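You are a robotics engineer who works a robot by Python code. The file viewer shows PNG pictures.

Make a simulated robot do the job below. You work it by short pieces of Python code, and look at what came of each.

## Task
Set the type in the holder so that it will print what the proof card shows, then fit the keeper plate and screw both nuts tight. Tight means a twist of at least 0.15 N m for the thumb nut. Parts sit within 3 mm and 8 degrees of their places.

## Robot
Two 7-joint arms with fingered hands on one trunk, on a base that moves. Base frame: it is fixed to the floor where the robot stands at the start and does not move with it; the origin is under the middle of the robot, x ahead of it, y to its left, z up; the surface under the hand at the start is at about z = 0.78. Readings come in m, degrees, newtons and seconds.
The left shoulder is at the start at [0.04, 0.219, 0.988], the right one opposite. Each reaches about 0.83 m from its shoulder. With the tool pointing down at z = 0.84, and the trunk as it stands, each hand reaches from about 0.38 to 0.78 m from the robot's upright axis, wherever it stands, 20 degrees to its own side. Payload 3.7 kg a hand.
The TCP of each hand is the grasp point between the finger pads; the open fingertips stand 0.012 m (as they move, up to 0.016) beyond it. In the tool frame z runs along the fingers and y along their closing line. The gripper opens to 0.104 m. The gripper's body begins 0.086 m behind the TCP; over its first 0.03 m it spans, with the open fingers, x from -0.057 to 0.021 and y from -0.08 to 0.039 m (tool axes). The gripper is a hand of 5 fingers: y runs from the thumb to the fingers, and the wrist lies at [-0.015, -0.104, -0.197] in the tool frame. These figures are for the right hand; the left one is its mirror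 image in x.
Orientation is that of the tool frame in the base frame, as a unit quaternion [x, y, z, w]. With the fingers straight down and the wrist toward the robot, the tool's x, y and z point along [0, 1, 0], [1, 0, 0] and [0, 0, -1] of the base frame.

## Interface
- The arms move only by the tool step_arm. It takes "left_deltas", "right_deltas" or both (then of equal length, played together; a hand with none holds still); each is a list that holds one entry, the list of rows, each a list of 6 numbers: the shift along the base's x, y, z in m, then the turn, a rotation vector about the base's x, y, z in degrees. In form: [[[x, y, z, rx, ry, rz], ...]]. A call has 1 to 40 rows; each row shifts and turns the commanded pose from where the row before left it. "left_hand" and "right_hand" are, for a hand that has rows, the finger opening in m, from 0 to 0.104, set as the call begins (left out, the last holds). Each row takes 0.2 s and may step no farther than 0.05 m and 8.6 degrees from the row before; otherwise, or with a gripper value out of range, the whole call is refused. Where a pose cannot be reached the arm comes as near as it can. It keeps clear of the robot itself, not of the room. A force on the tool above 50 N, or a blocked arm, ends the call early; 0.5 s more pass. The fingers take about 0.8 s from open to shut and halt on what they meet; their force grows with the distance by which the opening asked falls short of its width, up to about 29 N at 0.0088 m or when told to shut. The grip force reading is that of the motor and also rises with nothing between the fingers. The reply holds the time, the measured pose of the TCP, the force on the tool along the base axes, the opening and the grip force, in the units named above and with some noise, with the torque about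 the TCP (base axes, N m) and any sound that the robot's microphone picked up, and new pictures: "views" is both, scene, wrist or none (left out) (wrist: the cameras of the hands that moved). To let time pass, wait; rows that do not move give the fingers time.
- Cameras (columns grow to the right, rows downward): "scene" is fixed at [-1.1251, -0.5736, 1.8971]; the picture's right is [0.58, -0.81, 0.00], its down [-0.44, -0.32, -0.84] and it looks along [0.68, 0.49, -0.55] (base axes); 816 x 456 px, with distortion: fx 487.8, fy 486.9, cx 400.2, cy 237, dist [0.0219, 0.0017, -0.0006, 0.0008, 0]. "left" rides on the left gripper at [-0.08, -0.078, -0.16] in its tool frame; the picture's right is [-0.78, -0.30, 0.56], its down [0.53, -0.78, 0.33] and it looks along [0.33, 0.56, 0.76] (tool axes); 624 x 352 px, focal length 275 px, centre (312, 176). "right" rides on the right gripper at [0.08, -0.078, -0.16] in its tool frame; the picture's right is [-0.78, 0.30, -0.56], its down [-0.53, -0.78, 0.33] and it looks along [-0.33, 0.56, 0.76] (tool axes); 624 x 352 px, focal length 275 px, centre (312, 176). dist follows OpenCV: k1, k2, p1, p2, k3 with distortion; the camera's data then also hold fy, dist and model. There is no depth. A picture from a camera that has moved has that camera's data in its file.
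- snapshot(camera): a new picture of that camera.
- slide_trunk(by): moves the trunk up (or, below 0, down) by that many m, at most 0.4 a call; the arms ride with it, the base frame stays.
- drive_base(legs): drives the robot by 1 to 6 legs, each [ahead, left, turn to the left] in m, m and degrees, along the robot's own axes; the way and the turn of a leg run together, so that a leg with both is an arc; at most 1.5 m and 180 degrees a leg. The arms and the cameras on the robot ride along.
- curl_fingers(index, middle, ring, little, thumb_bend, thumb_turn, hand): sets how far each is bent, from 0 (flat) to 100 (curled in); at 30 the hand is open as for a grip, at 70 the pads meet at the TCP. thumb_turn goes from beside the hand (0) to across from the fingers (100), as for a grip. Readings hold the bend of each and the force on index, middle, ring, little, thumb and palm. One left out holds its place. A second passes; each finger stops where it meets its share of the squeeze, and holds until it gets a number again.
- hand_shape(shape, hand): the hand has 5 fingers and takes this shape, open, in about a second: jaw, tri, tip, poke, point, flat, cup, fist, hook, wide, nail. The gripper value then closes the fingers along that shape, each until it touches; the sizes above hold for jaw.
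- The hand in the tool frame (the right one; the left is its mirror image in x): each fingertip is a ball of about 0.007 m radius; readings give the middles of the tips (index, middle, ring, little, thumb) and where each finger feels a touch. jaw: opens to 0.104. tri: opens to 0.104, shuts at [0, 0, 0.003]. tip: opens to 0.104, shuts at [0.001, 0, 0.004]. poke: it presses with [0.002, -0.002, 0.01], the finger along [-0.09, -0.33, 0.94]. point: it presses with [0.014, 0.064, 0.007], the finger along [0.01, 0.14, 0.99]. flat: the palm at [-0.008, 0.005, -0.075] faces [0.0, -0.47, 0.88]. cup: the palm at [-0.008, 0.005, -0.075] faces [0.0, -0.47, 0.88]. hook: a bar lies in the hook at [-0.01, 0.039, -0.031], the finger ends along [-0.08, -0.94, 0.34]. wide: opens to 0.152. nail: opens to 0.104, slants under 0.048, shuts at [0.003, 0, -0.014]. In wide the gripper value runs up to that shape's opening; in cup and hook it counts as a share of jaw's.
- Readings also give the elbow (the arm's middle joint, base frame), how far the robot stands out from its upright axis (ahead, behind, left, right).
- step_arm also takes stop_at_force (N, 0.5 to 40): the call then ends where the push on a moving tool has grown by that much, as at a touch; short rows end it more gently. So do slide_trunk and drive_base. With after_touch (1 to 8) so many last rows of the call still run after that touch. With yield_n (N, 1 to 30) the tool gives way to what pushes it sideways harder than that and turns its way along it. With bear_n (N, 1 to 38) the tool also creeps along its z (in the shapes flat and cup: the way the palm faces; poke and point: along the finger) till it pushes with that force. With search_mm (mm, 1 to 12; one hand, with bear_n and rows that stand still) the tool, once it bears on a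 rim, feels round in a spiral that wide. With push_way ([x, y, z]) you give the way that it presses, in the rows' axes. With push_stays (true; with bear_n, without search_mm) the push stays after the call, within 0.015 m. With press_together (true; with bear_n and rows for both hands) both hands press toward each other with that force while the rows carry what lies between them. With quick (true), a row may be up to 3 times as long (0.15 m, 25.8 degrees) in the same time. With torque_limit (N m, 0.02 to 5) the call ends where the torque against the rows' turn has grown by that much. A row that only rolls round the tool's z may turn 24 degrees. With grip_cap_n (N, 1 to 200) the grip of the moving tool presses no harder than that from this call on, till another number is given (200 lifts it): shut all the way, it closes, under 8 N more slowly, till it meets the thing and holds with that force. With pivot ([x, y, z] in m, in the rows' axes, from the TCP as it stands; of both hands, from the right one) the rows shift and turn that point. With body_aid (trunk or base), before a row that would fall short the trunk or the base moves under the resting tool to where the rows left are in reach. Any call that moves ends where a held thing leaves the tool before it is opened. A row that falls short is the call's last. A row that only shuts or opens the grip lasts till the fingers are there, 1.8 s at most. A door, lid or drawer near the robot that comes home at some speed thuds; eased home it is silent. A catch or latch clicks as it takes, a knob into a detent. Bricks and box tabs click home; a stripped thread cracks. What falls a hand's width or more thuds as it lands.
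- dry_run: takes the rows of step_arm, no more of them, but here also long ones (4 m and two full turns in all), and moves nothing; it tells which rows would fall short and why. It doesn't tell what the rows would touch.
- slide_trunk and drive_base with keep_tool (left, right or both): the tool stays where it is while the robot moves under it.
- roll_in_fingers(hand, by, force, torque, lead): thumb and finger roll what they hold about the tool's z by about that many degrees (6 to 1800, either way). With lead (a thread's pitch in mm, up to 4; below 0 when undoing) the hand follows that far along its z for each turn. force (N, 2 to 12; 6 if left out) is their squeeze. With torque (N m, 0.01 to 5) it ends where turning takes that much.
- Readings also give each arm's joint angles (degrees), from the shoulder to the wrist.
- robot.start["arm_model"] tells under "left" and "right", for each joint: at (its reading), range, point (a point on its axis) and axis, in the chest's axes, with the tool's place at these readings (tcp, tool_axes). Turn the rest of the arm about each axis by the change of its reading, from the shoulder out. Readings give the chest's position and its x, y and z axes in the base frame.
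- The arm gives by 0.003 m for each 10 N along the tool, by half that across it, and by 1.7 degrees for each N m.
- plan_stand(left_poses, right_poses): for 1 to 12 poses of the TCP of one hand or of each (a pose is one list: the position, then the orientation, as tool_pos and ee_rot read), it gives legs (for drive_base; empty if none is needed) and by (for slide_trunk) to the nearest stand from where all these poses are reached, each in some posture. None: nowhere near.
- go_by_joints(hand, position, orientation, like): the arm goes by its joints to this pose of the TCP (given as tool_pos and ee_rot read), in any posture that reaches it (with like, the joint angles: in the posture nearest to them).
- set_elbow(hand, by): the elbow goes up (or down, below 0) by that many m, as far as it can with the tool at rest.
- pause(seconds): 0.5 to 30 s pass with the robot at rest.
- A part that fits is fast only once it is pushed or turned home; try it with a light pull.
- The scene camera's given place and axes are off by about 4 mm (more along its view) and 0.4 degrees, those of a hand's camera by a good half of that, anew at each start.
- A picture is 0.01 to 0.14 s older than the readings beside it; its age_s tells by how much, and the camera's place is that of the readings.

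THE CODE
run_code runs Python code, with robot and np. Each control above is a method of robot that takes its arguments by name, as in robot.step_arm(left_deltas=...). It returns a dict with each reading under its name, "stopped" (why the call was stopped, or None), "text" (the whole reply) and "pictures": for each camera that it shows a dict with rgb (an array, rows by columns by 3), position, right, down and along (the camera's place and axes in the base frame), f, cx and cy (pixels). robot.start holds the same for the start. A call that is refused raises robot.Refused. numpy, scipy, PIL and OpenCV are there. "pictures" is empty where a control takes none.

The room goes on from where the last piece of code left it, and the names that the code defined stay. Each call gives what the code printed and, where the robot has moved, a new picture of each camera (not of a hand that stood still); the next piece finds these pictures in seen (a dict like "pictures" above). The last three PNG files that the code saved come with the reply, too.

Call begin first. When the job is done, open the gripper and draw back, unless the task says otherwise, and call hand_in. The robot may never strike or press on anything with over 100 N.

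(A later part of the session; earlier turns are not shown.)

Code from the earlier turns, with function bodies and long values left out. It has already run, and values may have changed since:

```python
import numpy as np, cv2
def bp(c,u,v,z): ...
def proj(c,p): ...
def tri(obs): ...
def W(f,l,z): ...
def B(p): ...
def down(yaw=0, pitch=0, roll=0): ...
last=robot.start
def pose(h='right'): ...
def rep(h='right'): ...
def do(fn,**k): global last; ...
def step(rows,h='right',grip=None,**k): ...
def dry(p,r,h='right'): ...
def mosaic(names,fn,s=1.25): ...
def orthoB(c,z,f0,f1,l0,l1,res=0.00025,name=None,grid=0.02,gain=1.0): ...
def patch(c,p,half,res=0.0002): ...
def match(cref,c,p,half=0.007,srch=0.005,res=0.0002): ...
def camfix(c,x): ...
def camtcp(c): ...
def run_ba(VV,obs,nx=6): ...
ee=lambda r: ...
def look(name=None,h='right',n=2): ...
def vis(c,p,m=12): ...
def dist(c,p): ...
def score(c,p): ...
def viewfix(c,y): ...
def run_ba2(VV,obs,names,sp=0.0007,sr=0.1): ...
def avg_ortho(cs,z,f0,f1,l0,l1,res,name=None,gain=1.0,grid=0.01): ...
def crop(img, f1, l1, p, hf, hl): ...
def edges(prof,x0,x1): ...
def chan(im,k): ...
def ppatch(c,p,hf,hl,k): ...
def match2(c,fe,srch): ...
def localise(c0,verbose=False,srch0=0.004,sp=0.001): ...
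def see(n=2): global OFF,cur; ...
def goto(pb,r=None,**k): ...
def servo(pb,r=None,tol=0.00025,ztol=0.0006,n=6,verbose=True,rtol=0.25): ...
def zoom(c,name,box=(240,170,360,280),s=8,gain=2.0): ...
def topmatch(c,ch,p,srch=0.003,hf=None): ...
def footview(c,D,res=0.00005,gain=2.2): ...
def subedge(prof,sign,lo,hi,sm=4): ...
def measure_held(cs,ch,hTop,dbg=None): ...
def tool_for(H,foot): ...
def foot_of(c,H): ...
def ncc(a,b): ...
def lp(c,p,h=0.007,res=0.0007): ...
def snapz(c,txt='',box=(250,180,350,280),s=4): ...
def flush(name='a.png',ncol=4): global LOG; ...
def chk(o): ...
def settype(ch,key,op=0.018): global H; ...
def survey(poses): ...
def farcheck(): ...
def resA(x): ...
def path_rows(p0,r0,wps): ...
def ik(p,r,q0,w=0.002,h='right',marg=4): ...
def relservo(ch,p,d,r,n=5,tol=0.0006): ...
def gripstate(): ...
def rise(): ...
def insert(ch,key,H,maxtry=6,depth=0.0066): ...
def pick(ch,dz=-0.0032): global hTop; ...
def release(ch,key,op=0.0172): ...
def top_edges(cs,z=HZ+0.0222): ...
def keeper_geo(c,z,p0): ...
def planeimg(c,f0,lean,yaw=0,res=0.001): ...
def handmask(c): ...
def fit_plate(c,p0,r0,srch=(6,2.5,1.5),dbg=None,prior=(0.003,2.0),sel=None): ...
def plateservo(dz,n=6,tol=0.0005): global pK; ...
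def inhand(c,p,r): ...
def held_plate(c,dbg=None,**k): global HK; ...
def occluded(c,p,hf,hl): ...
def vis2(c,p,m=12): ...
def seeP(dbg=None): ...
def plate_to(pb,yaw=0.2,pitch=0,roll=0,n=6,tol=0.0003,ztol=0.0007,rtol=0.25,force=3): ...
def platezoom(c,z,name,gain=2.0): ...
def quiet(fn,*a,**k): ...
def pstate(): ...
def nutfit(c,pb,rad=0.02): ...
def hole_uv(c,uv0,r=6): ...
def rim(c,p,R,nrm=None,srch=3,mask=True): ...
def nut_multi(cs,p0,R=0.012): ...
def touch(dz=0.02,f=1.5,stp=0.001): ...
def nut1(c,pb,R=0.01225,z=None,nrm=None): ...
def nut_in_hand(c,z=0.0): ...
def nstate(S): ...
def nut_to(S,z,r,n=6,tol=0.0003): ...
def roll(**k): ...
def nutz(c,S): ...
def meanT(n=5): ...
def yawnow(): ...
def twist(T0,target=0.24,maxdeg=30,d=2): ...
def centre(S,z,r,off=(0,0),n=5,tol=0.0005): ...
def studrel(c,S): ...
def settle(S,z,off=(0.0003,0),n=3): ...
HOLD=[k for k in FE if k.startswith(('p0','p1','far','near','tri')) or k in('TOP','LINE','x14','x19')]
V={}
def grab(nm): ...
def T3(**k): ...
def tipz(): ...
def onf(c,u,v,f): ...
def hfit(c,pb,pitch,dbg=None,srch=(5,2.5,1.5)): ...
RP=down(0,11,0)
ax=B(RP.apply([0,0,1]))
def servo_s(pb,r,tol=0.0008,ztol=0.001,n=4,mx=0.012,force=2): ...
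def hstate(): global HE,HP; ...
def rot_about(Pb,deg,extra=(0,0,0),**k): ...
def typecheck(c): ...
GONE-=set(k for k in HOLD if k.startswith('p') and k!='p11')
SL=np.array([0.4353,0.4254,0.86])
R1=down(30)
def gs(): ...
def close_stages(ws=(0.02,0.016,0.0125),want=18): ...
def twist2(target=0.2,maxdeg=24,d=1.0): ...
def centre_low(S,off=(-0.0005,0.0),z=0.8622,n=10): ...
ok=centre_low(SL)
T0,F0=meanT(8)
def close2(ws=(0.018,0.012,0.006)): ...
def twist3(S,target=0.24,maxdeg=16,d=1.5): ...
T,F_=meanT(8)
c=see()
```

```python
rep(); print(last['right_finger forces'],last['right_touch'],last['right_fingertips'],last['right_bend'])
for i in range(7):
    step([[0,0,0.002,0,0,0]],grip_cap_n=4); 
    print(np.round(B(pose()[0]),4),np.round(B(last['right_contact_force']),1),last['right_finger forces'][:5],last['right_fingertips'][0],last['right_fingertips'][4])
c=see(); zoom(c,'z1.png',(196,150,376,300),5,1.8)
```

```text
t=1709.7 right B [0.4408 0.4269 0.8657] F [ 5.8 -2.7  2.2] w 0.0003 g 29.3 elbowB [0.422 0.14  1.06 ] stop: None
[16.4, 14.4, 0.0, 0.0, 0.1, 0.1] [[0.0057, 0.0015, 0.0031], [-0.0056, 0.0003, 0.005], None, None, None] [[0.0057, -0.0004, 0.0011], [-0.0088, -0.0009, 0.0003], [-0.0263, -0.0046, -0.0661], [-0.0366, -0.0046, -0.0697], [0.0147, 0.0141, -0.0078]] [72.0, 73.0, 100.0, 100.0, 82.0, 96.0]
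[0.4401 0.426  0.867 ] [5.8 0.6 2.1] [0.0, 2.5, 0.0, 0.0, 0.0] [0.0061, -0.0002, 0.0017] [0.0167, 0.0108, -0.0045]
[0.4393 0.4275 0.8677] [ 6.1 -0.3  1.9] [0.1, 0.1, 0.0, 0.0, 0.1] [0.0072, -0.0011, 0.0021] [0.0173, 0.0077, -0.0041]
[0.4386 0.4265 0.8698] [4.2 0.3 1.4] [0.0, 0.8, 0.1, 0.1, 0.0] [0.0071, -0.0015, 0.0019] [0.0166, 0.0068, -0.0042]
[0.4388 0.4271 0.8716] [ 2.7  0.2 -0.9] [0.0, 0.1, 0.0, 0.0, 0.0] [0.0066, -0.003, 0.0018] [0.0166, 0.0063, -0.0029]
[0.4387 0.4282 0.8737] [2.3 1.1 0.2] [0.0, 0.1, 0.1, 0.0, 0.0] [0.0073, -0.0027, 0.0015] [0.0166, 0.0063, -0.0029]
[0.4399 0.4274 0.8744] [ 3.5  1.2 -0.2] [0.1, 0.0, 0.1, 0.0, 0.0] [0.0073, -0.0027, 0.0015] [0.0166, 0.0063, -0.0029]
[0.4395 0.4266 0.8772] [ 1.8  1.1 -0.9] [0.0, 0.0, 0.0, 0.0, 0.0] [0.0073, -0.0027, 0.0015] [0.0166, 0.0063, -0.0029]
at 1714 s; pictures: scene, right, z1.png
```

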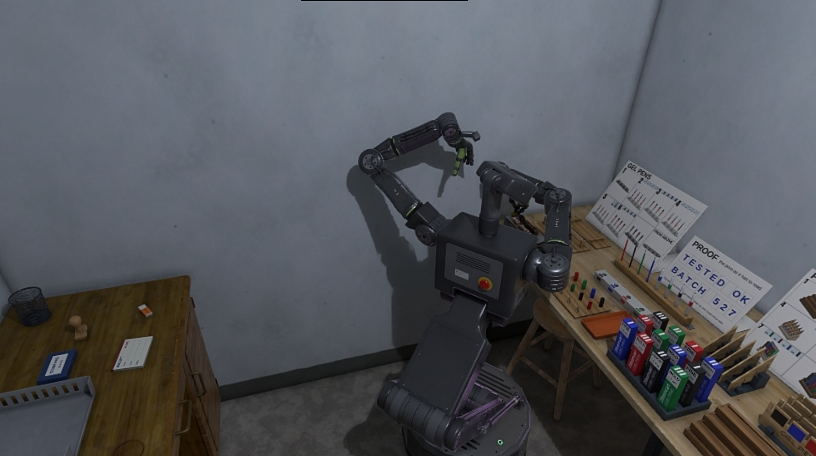

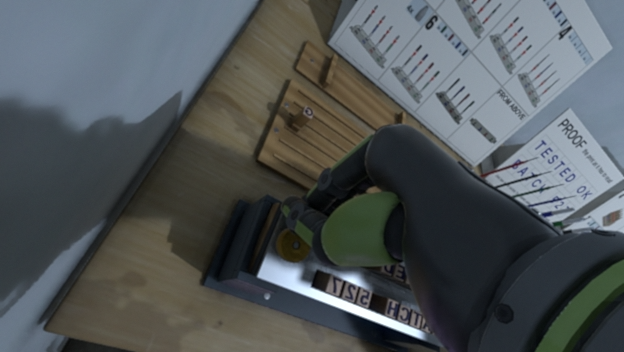

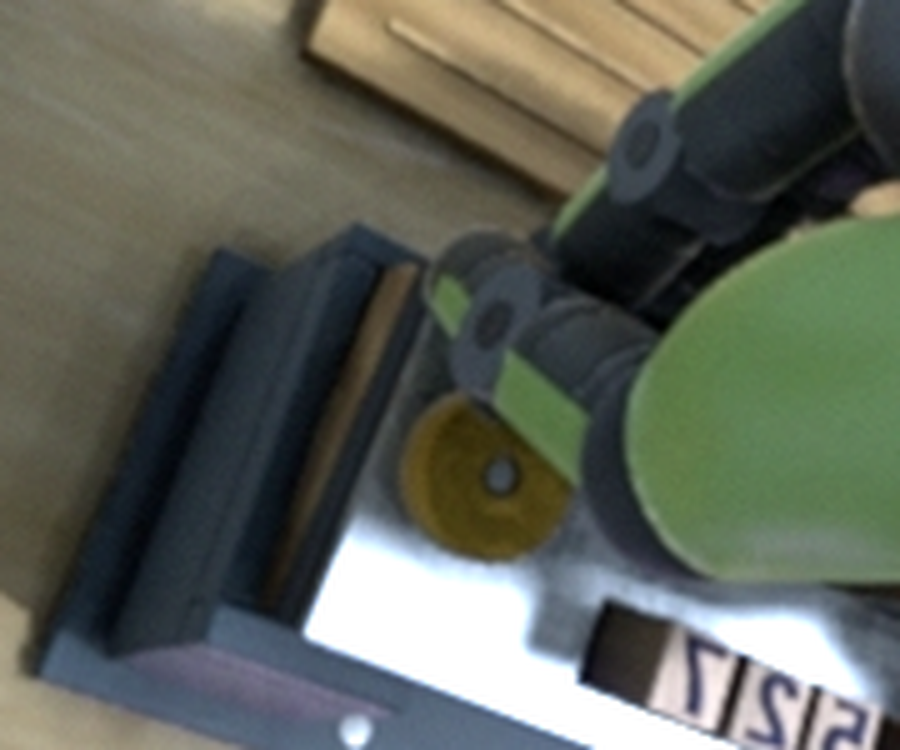

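```python
GONE|=set(HOLD)
for i in range(4):
    step([[0,0,0.003,0,0,0],[0]*6,[0]*6]); 
    print(np.round(B(pose()[0]),4),np.round(B(last['right_mean force']),1),last['right_finger forces'][:5],last.get('heard'))
step([[0,0,0.01,0,0,0]]*3); rep()
step([[0]*6]*3,grip=0.05)
do(robot.hand_shape,shape='jaw',hand='right'); step([[0]*6]*3,grip=0.078)
goto((0.44,0.30,0.925),down(0),stop_at_force=5); rep()
c=see(); print(c['n'],c.get('err')); HP,HE=hfit(c,(0.4305,0.3275,0.855),-11,dbg='dbg.png')
```

```text
[0.4389 0.4263 0.8808] [-0.1 -0.1  0.2] [0.0, 0.0, 0.1, 0.0, 0.0] None
[0.4388 0.4269 0.8831] [ 0.1  0.3 -0.3] [0.0, 0.1, 0.0, 0.0, 0.0] None
[0.4378 0.4283 0.886 ] [0.1 0.1 0.1] [0.1, 0.0, 0.1, 0.0, 0.0] None
[0.439  0.4268 0.8892] [-0.1 -0.1  0.5] [0.0, 0.0, 0.0, 0.1, 0.0] None
t=1719.0 right B [0.4377 0.4276 0.9187] F [0.5 0.8 0.3] w 0.0005 g 4.1 elbowB [0.414 0.139 1.088] stop: None
t=1728.5 right B [0.4409 0.2998 0.9277] F [ 0.2 -0.4 -0.9] w 0.0796 g 0.1 elbowB [0.482 0.03  1.158] stop: None
12 0.1509331327795981
  plate [0.4308 0.328  0.8542] yaw/pitch/roll [-1.000e-02 -1.166e+01 -1.570e+00] n 127 rms 0.24
at 1729 s; pictures: scene, right, dbg.png
```

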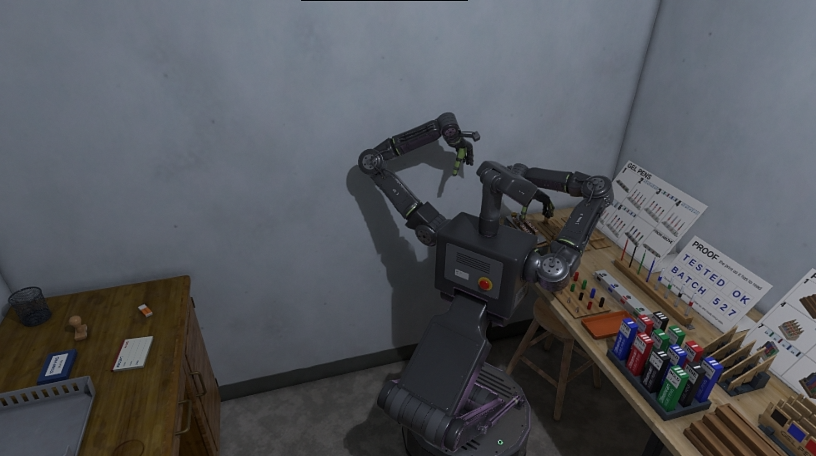

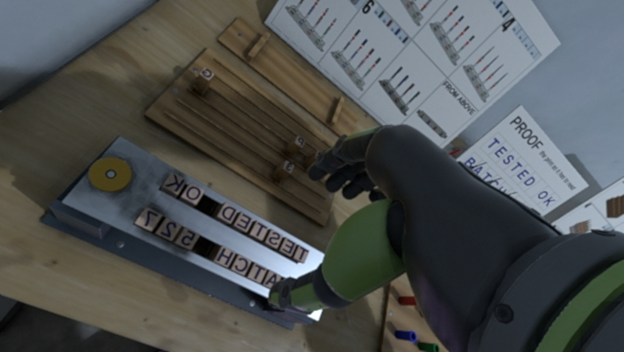

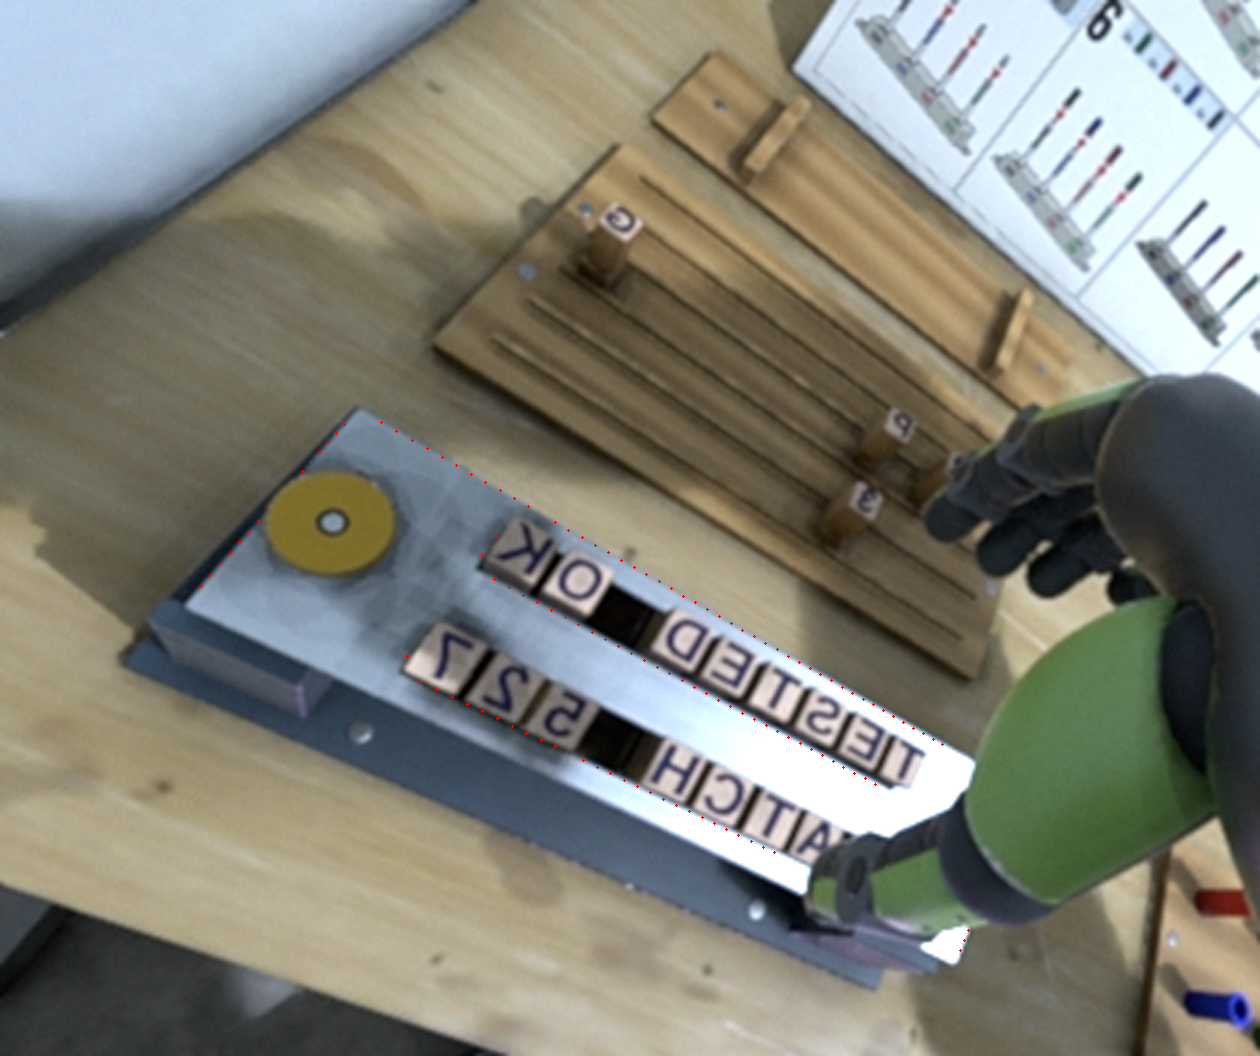

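```python
G0=np.array([0.4307,0.333,0.8545])+ax*0.012
goto(G0-ax*0.06,RP,stop_at_force=4)
c=servo_s(G0-ax*0.035,RP,n=3)
c=servo_s(G0,RP,n=4); 
step([W(*(ax*0.0026)).tolist()+[0,0,0]]*2,stop_at_force=2); rep(); print(last['right_finger forces'])
step([[0]*6]*2,grip=0.064,grip_cap_n=20)
T0,F0=meanT(6); print('zero',np.round(B(T0),3),np.round(B(F0),2))
step([[0]*6]*5,grip=0.0,grip_cap_n=20); rep(); print(last['right_finger forces'],last['right_touch'])
c,Fb,Tb,Bp,Cp=hstate()
assert last['right_finger forces'][4]>14 and np.linalg.norm(Fb)<8
for i in range(4):
    rot_about(np.array([0.4653,0.33,0.8312]),1.5,extra=(np.clip(0.0002*(Fb[0]-2),-0.0005,0.0005),0,0),stop_at_force=8); HE[1]+=1.0
    st=last['stopped']; c,Fb,Tb,Bp,Cp=hstate()
    if st or np.linalg.norm(Fb)>12: print(st); break
```

```text
servo 12 [  6.7  -1.3 -25.4] [-0.5  0.3 -0.1] F [-0.2 -0.   0.2]
  servo 12 [ 1.5  0.8 -0.8] [ 0.2  0.1 -0.1] F [ 0.1 -0.1  0. ]
  servo 10 [ 0.4  0.2 -0.4] [ 0.3 -0.  -0.1] F [-0.2 -0.3 -0.2]
  servo 10 [  6.9   0.2 -35. ] [ 0.3 -0.  -0.1] F [ 0.2 -0.2  0.1]
  servo 9 [ 0.3 -0.9  0.5] [ 0.3 -0.1 -0.1] F [-0.2 -0.3  0.3]
  servo 9 [ 0.3 -0.8  0.4] [ 0.3 -0.  -0.1] F [-0.1  0.2  0. ]
t=1739.4 right B [0.4332 0.3345 0.8365] F [ 0.7 -0.1 -0.3] w 0.0796 g 0.0 elbowB [0.477 0.096 1.066] stop: None
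[0.0, 0.1, 0.1, 0.0, 0.0, 0.0]
zero [0.011 0.005 0.007] [-0.07 -0.1   0.07]
t=1744.2 right B [0.4339 0.3344 0.8367] F [ 2.2 -0.3  0. ] w 0.0498 g 19.6 elbowB [0.477 0.096 1.066] stop: None
[10.2, 6.1, 2.7, 1.7, 18.4, 0.0] [[0.006, 0.0287, 0.0044], [-0.0113, 0.0287, 0.0041], [-0.0273, 0.0291, -0.0004], [-0.0432, 0.0291, -0.0115], [-0.0007, -0.0293, 0.0029]]
  plate [0.431  0.327  0.8541] yaw/pitch/roll [  0.   -12.29  -0.74] n 46 rms 0.12
    far edge f,z [0.4658 0.831 ] near edge [0.4091 0.8186] F [2.6 0.  0.4] T [-0.03 -0.01  0.14] hand pitch 11.2 [10.5, 6.3, 2.7, 1.5, 18.4] None
  plate [0.4316 0.3279 0.8536] yaw/pitch/roll [ -0.08 -11.05  -0.65] n 43 rms 0.09
    far edge f,z [0.4659 0.8297] near edge [0.4089 0.8186] F [ 3.  -0.9  0.1] T [-0.06 -0.05  0.1 ] hand pitch 9.5 [10.2, 6.5, 2.4, 1.4, 18.6] None
  plate [0.4318 0.3279 0.8549] yaw/pitch/roll [-0.05 -9.75 -0.62] n 46 rms 0.10
    far edge f,z [0.4655 0.8302] near edge [0.4083 0.8204] F [ 2.6  1.  -1.1] T [-0.01 -0.03  0.15] hand pitch 7.8 [10.5, 6.6, 2.5, 1.4, 18.8] None
  plate [0.4322 0.3279 0.8546] yaw/pitch/roll [-0.01 -8.52 -0.41] n 46 rms 0.11
    far edge f,z [0.4653 0.8292] near edge [0.408  0.8206] F [ 1.1  0.3 -1.5] T [-0.01 -0.03  0.13] hand pitch 6.6 [10.4, 6.2, 2.2, 1.1, 19.5] None
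  plate [0.433  0.327  0.8549] yaw/pitch/roll [-0.15 -6.93  0.01] n 47 rms 0.09
    far edge f,z [0.4654 0.8286] near edge [0.4078 0.8216] F [ 1.   0.7 -1.5] T [-0.01 -0.    0.13] hand pitch 5.2 [10.2, 5.6, 2.2, 2.0, 19.6] None
at 1752 s; pictures: scene, right
```

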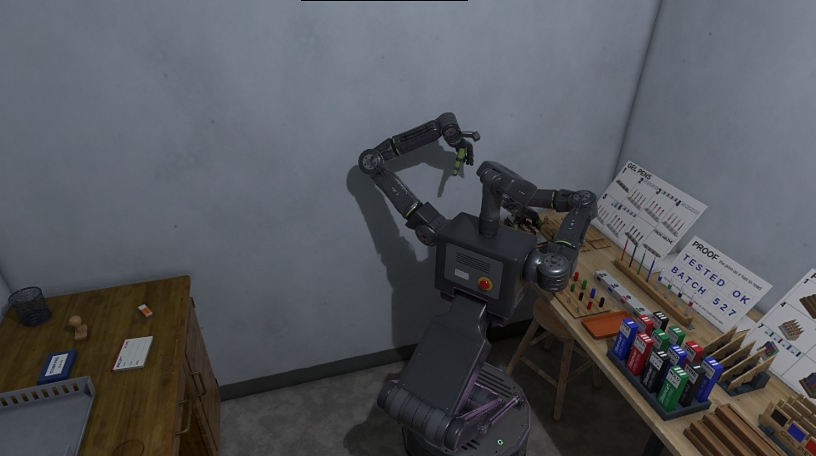

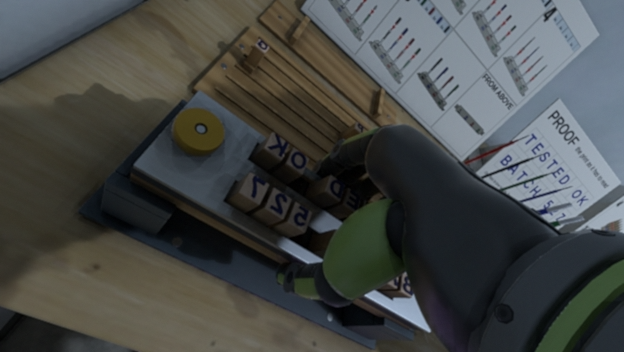

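```python
for i in range(6):
    d=float(np.clip(-1.0-HE[1],0,1.5))
    if d<0.3: break
    rot_about(Cp,d,extra=(np.clip(0.0002*Fb[0],-0.0005,0.0005),np.clip(0.0002*Fb[1],-0.0005,0.0005),0),stop_at_force=6); HE[1]+=d*0.8
    st=last['stopped']; c,Fb,Tb,Bp,Cp=hstate()
    if st or np.linalg.norm(Fb)>10: print(st); break
for i in range(9):
    if Fb[2]>1.5 and HP[2]<0.850: break
    if Fb[2]>7: break
    step([W(np.clip(0.0002*Fb[0],-0.0005,0.0005),np.clip(0.0002*Fb[1],-0.0005,0.0005),-0.0008).tolist()+[0,0,0]],stop_at_force=5)
    c,Fb,Tb,Bp,Cp=hstate()
assert HP[2]<0.8503 and abs(HE[1]+1)<1.5
step([[0]*6]*5,grip=0.078); rep()
step([[0,0,0.012,0,0,0]]*6,stop_at_force=4); rep()
do(robot.hand_shape,shape='tip',hand='right')
goto((0.47,0.27,0.925),down(),grip=0.04,stop_at_force=4)
c=see(); print(c['n'],c.get('err')); HP,HE=hfit(c,(0.4355,0.3275,0.8495),-1); typecheck(c); V['e']=c
orthoB(c,0.8685,0.39,0.48,0.20,0.45,0.00017,'pz.png',grid=0.01,gain=1.5)
```

```text
plate [0.4337 0.3275 0.8545] yaw/pitch/roll [-0.15 -5.55 -0.31] n 47 rms 0.10
    far edge f,z [0.4655 0.8275] near edge [0.4077 0.8219] F [ 0.7 -0.5 -1.7] T [-0.02 -0.02  0.15] hand pitch 3.6 [10.1, 5.9, 2.1, 2.3, 19.6] None
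  plate [0.4342 0.3274 0.8541] yaw/pitch/roll [-0.22 -4.27 -0.6 ] n 49 rms 0.11
    far edge f,z [0.4653 0.8263] near edge [0.4075 0.822 ] F [ 0.3  2.8 -0.4] T [-0.03 -0.    0.15] hand pitch 2.2 [10.1, 5.6, 2.0, 1.8, 19.6] None
  plate [0.4352 0.3272 0.8542] yaw/pitch/roll [-0.12 -3.   -0.81] n 48 rms 0.15
    far edge f,z [0.4657 0.8257] near edge [0.4078 0.8227] F [-0.5  1.2 -0.7] T [0.   0.01 0.1 ] hand pitch 0.7 [8.9, 5.1, 2.0, 1.9, 20.1] None
  plate [0.4363 0.3275 0.8519] yaw/pitch/roll [ 0.08 -0.72 -0.15] n 47 rms 0.08
    far edge f,z [0.4657 0.8223] near edge [0.4077 0.8216] F [-2.1 -1.1 -0.4] T [-0.01 -0.01  0.05] hand pitch -1.1 [8.9, 5.2, 2.0, 1.9, 20.0] None
  plate [0.4356 0.328  0.853 ] yaw/pitch/roll [-0.19 -0.94 -0.21] n 46 rms 0.08
    far edge f,z [0.4651 0.8234] near edge [0.4071 0.8225] F [ 1.2 -0.6 -0.3] T [ 0.01 -0.01  0.1 ] hand pitch -1.0 [9.4, 5.9, 2.6, 2.1, 19.1] None
  plate [0.4357 0.3281 0.8525] yaw/pitch/roll [-0.15 -0.9  -0.3 ] n 45 rms 0.09
    far edge f,z [0.4652 0.8229] near edge [0.4072 0.822 ] F [ 1.4 -0.8 -0. ] T [-0.01  0.02  0.12] hand pitch -1.0 [9.9, 5.6, 2.7, 1.9, 19.0] None
  plate [0.4358 0.3279 0.851 ] yaw/pitch/roll [-0.15 -0.91 -1.23] n 47 rms 0.09
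    far edge f,z [0.4652 0.8215] near edge [0.4072 0.8205] F [1.6 0.4 0.5] T [-0.02 -0.02  0.12] hand pitch -1.0 [9.8, 5.7, 3.0, 2.0, 19.1] None
  plate [0.4358 0.3278 0.8504] yaw/pitch/roll [-0.14 -0.76 -0.88] n 46 rms 0.09
    far edge f,z [0.4652 0.8207] near edge [0.4072 0.82  ] F [-0.7  0.5  0.3] T [-0.01 -0.02  0.17] hand pitch -1.0 [9.1, 5.5, 2.4, 1.8, 19.7] None
  plate [0.4356 0.3275 0.8496] yaw/pitch/roll [-0.12 -1.12 -0.66] n 48 rms 0.09
    far edge f,z [0.4652 0.8202] near edge [0.4072 0.8191] F [ 1.3  1.5 -0.2] T [ 0.01 -0.06  0.19] hand pitch -0.9 [9.5, 5.8, 2.6, 2.1, 19.0] None
  plate [0.4355 0.3274 0.8493] yaw/pitch/roll [-0.21 -0.95 -0.43] n 48 rms 0.07
    far edge f,z [0.465  0.8198] near edge [0.407  0.8188] F [-0.7  1.   0.5] T [ 0.02 -0.03  0.16] hand pitch -1.0 [8.7, 5.2, 2.4, 2.4, 20.2] None
  plate [0.4354 0.3274 0.8489] yaw/pitch/roll [-0.21 -1.49 -0.41] n 47 rms 0.07
    far edge f,z [0.4651 0.8197] near edge [0.4072 0.8182] F [ 1.6 -0.9 -0.6] T [ 0.01 -0.1   0.13] hand pitch -0.8 [9.6, 5.9, 2.8, 2.5, 19.2] None
  plate [0.4354 0.3276 0.849 ] yaw/pitch/roll [-0.23 -1.51 -0.47] n 47 rms 0.11
    far edge f,z [0.4652 0.8198] near edge [0.4072 0.8183] F [-0.4  0.9  2.3] T [-0.   -0.08  0.15] hand pitch -0.8 [9.0, 5.6, 2.6, 2.3, 20.1] None
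t=1775.7 right B [0.4361 0.3348 0.8304] F [0.4 0.6 0.9] w 0.0767 g 0.1 elbowB [0.491 0.073 1.078] stop: None
t=1779.7 right B [0.4366 0.337  0.9028] F [-0.  -0.8 -0.2] w 0.0767 g 0.1 elbowB [0.475 0.065 1.132] stop: None
12 0.167091354837972
  plate [0.4349 0.3261 0.8501] yaw/pitch/roll [ 0.17 -0.59  1.29] n 119 rms 0.13
{'p00': ([-1.0, -0.1], 0.98), 'p01': ([-0.2, -0.3], 0.94), 'p02': ([-0.4, -0.2], 0.76), 'p03': ([-0.1, -0.2], 0.86), 'p04': ([-0.0, -0.4], 0.96), 'p05': ([0.2, -0.1], 0.87), 'p07': ([0.4, -0.3], 0.87), 'p08': ([0.3, -0.3], 0.97), 'p10': ([-0.6, 0.1], 0.93), 'p11': None, 'p12': ([-0.8, 0.2], 0.98), 'p13': ([-0.4, 0.3], 0.95), 'p14': ([-0.6, 0.2], 0.96), 'p16': ([-0.3, 0.1], 0.92), 'p17': ([-0.3, -0.0], 0.97), 'p18': ([-0.3, 0.2], 0.87)}
at 1785 s; pictures: scene, right, pz.png
```

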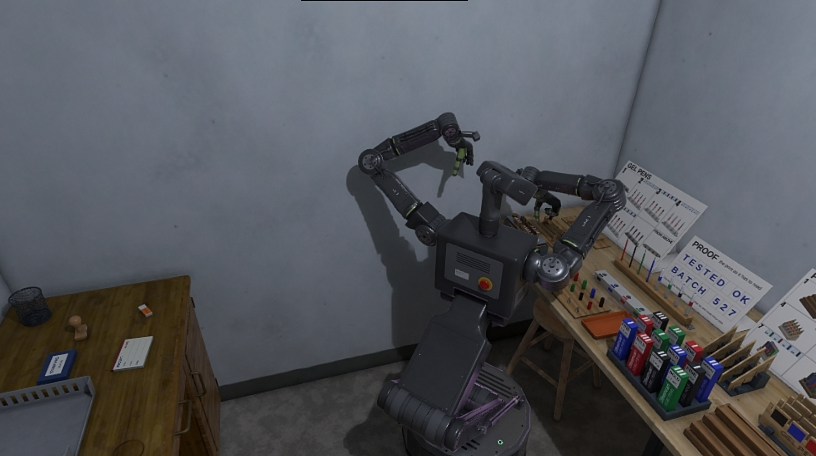

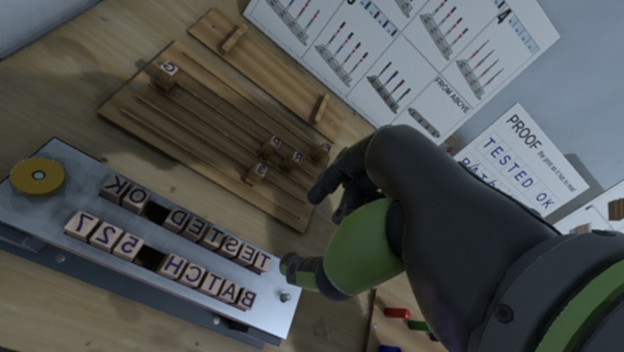

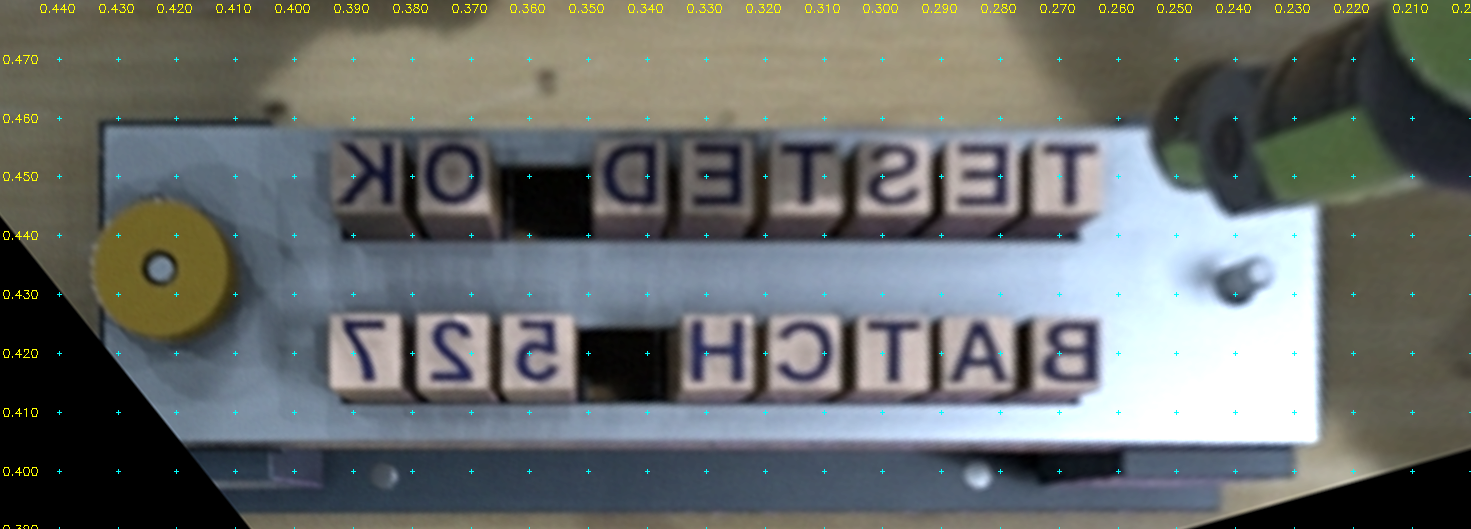

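```python
GONE-=set(k for k in HOLD if k.startswith('p') and k!='p11')
Q_HOME=list(last['right_joint angles']); P_HOME=pose(); print(Q_HOME)
goto((0.52,0.20,1.0),down(-30)); rep()
o=dry(W(0.56,-0.15,1.02),down(-80))
```

```text
[123.4, 13.8, -101.9, 102.4, -90.2, 100.2, -59.4]
t=1786.0 right B [0.5177 0.202  1.0034] F [-0.1  0.6 -0.2] w 0.039 g 0.1 elbowB [ 0.455 -0.052  1.228] stop: None
right hand would fall short: row 7, 8, 9 (row 7: joint 1, 6 at its end (1 is at the shoulder); short by 0.026 m and 4.0 degrees; another posture of the arm reaches the last pose; with body_aid the robot looks for a place from which the rows are in reach)
right fingertips at the last pose, as now bent (base frame): [[0.333, -0.488, 1.015], [0.34, -0.456, 1.066], [0.327, -0.446, 1.073], [0.318, -0.439, 1.08], [0.359, -0.439, 1.015]]
at 1786 s; pictures: scene, right
```

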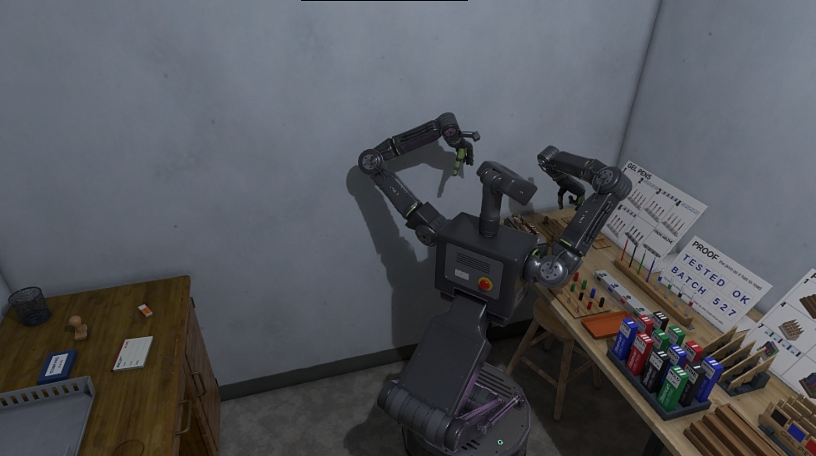

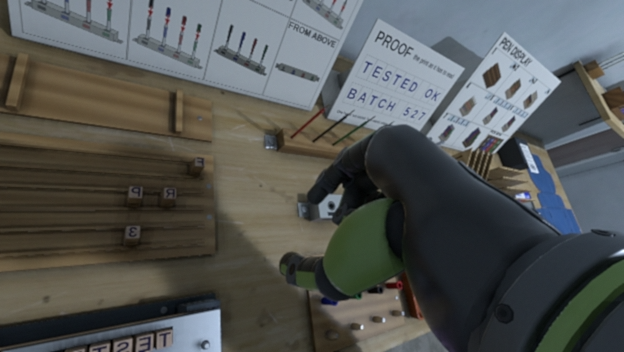

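```python
o=dry(W(0.58,0.0,1.02),down(-85))
if 'every row' in o['text']:
    goto((0.58,0.0,1.02),down(-85)); rep(); print(last['right_joint angles'])
c=see(); V['h']=c; print(c['n'],B(c['position']), proj(c,W(0.562,-0.413,0.79)))
zoom(c,'z1.png',(150,0,470,200),4,1.5)
s=robot.snapshot(camera='scene')['pictures']['scene']; V['s']=s
zoom(s,'z2.png',(480,200,816,456),4,1.8)
```

```text
every row is in reach
right fingertips at the last pose, as now bent (base frame): [[0.44, -0.382, 1.015], [0.449, -0.351, 1.066], [0.437, -0.339, 1.074], [0.429, -0.332, 1.081], [0.47, -0.336, 1.016]]
t=1788.1 right B [0.5763 0.0018 1.0194] F [-0.   1.1  0.4] w 0.039 g 0.0 elbowB [ 0.446 -0.17   1.242] stop: None
[158.7, 30.5, -146.7, 97.1, -52.8, 115.3, -26.6]
LOCALISE: few features 0
0 [0.64869647 0.08610442 1.18283373] [324.26114054  96.19432055]
at 1789 s; pictures: scene, right, z1.png, z2.png
```

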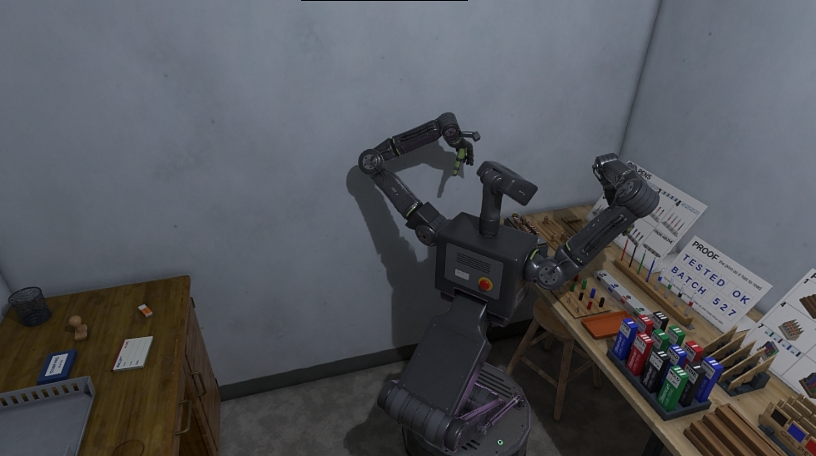

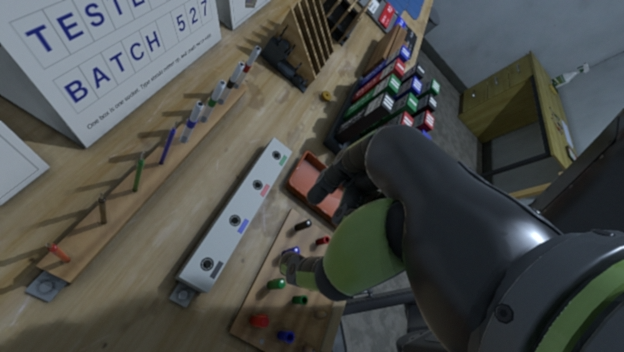

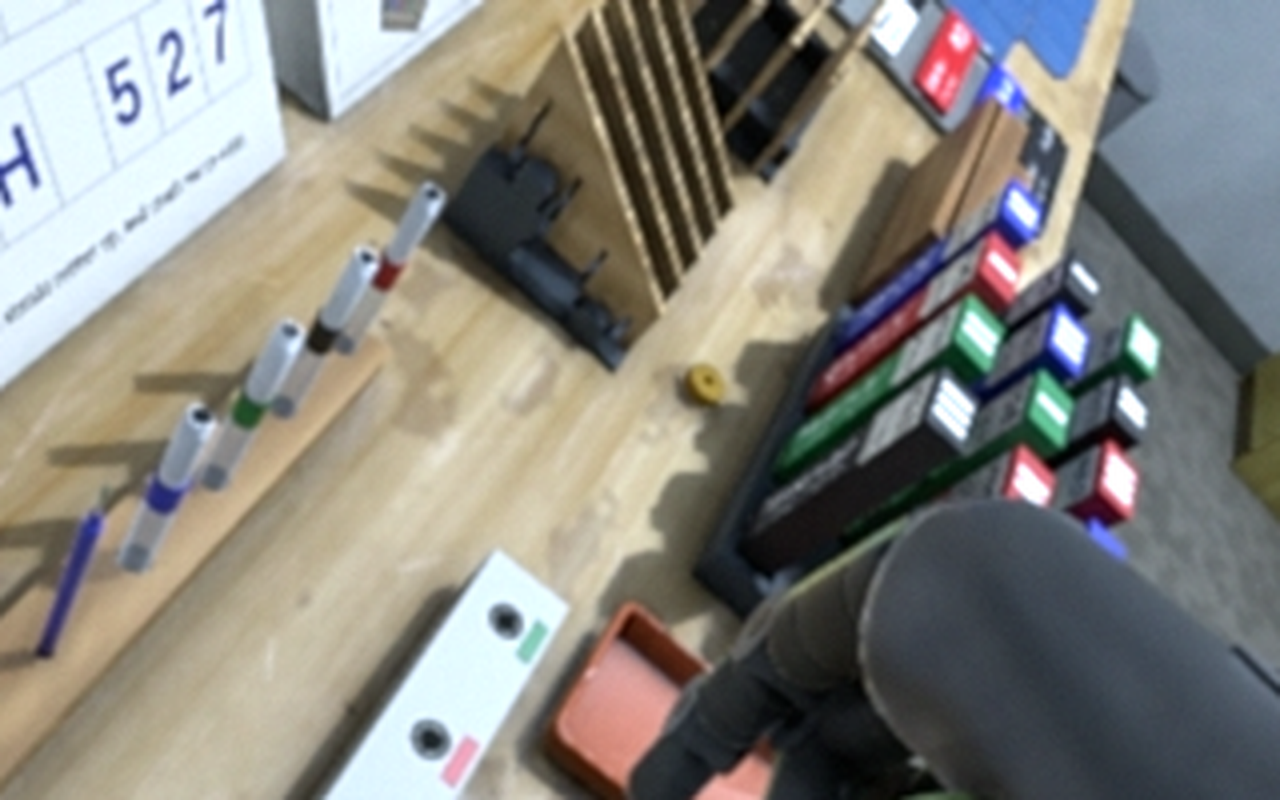

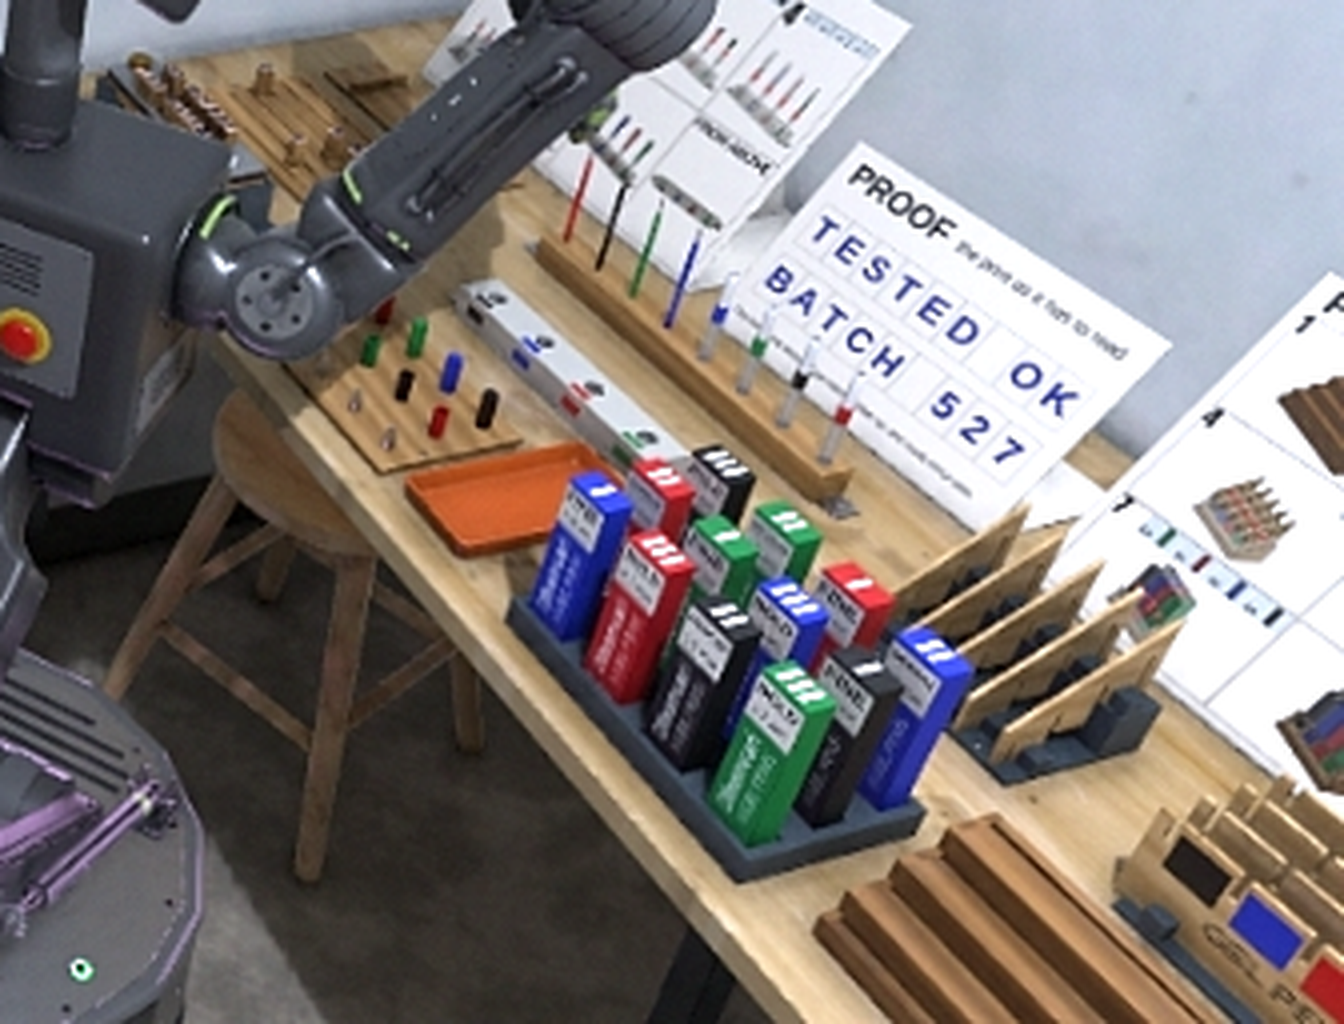

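```python
h=V['h']; s=V['s']
def H(x,y): return (h,150+x/4-.5,y/4-.5)
def S_(x,y): return (s,480+x/4-.5,200+y/4-.5)
print('nut',np.round(B(bp(*H(707,378),0.7915)),4))
print('rack near-left',np.round(B(bp(*H(614,368),0.78)),4),'far-left',np.round(B(bp(*H(442,215),0.82)),4))
print('tray rear-left',np.round(B(bp(*H(697,572),0.80)),4),'rear-right',np.round(B(bp(*H(838,308),0.80)),4))
def t2(a,b):
    p,e=tri([a,b]); return np.round(B(p),4),e
print('div1 top rear',t2(H(565,35),S_(1027,505)))
print('black box top',t2(H(950,407),S_(724,463)))
print('green box top',t2(H(980,337),S_(787,517)))
print('red box top',t2(H(1000,270),S_(857,579)))
print('blue box top',t2(H(1020,212),S_(935,647)))
print('red pen top',t2(H(432,192),S_(858,375)))
print('jig end',np.round(B(bp(*H(500,550),0.81)),4),np.round(B(bp(*H(568,607),0.81)),4))
print('table leg',np.round(B(bp(*S_(690,940),0.6)),3),np.round(B(bp(*S_(690,940),0.7)),3))
orthoB(h,0.785,0.40,0.80,-0.62,-0.12,0.0004,'pz.png',grid=0.05,gain=1.5)
print([ (j['range']) for j in robot.start['arm_model']['right']['joints']] if 'joints' in robot.start['arm_model']['right'] else robot.start['arm_model']['right'])
```

```text
nut [ 0.561  -0.4216  0.7915]
rack near-left [ 0.6053 -0.3883  0.78  ] far-left [ 0.7133 -0.3398  0.82  ]
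tray rear-left [ 0.5165 -0.2926  0.8   ] rear-right [ 0.5133 -0.553   0.8   ]
div1 top rear (array([ 0.7182, -0.4024,  0.8903]), [array([-0. , -0.2]), array([-0.1,  0. ])])
black box top (array([ 0.4924, -0.3378,  0.9327]), [array([0.1, 0.6]), array([ 0.4, -0.1])])
green box top (array([ 0.4917, -0.3977,  0.9344]), [array([-0. , -0.3]), array([-0.2,  0. ])])
red box top (array([ 0.4936, -0.4599,  0.9339]), [array([-0. , -0.5]), array([-0.4,  0. ])])
blue box top (array([ 0.4944, -0.5236,  0.9341]), [array([ 0., -1.]), array([-0.9,  0.2])])
red pen top (array([ 0.7057, -0.2519,  0.8981]), [array([0.2, 1.4]), array([ 0.6, -0.2])])
jig end [ 0.604  -0.2157  0.81  ] [ 0.5657 -0.2149  0.81  ]
table leg [ 0.447 -0.491  0.6  ] [ 0.371 -0.542  0.7  ]
{'at': [103.54, 36.38, -57.83, 112.17, -101.87, 112.8, -111.92], 'range': [[-66.0, 170.0], [-23.0, 147.0], [-147.0, 147.0], [2.0, 144.0], [-164.0, 164.0], [-115.0, 115.0], [-172.0, 172.0]], 'point': [[0.0391, -0.1508, 0.0006], [0.0391, -0.2193, 0.0006], [0.1135, -0.2758, 0.0186], [0.2946, -0.3938, 0.0733], [0.3156, -0.3196, 0.13], [0.3237, -0.1494, 0.233], [0.3569, -0.1494, 0.1892]], 'axis': [[0.0, -1.0, -0.0002], [0.235, 0.0002, -0.972], [0.7826, -0.5931, 0.1891], [-0.5058, -0.4288, 0.7485], [0.0408, 0.8548, 0.5173], [-0.7392, 0.3742, -0.56], [0.6039, 0.0003, -0.797]], 'slides': [False, False, False, False, False, False, False], 'tcp': [0.4287, -0.1343, 0.0361], 'tool_axes': [[0.0005, 1.0, 0.0007], [1.0, -0.0006, 0.0027], [0.0027, 0.0007, -1.0]]}
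at 1789 s; pictures: pz.png
```

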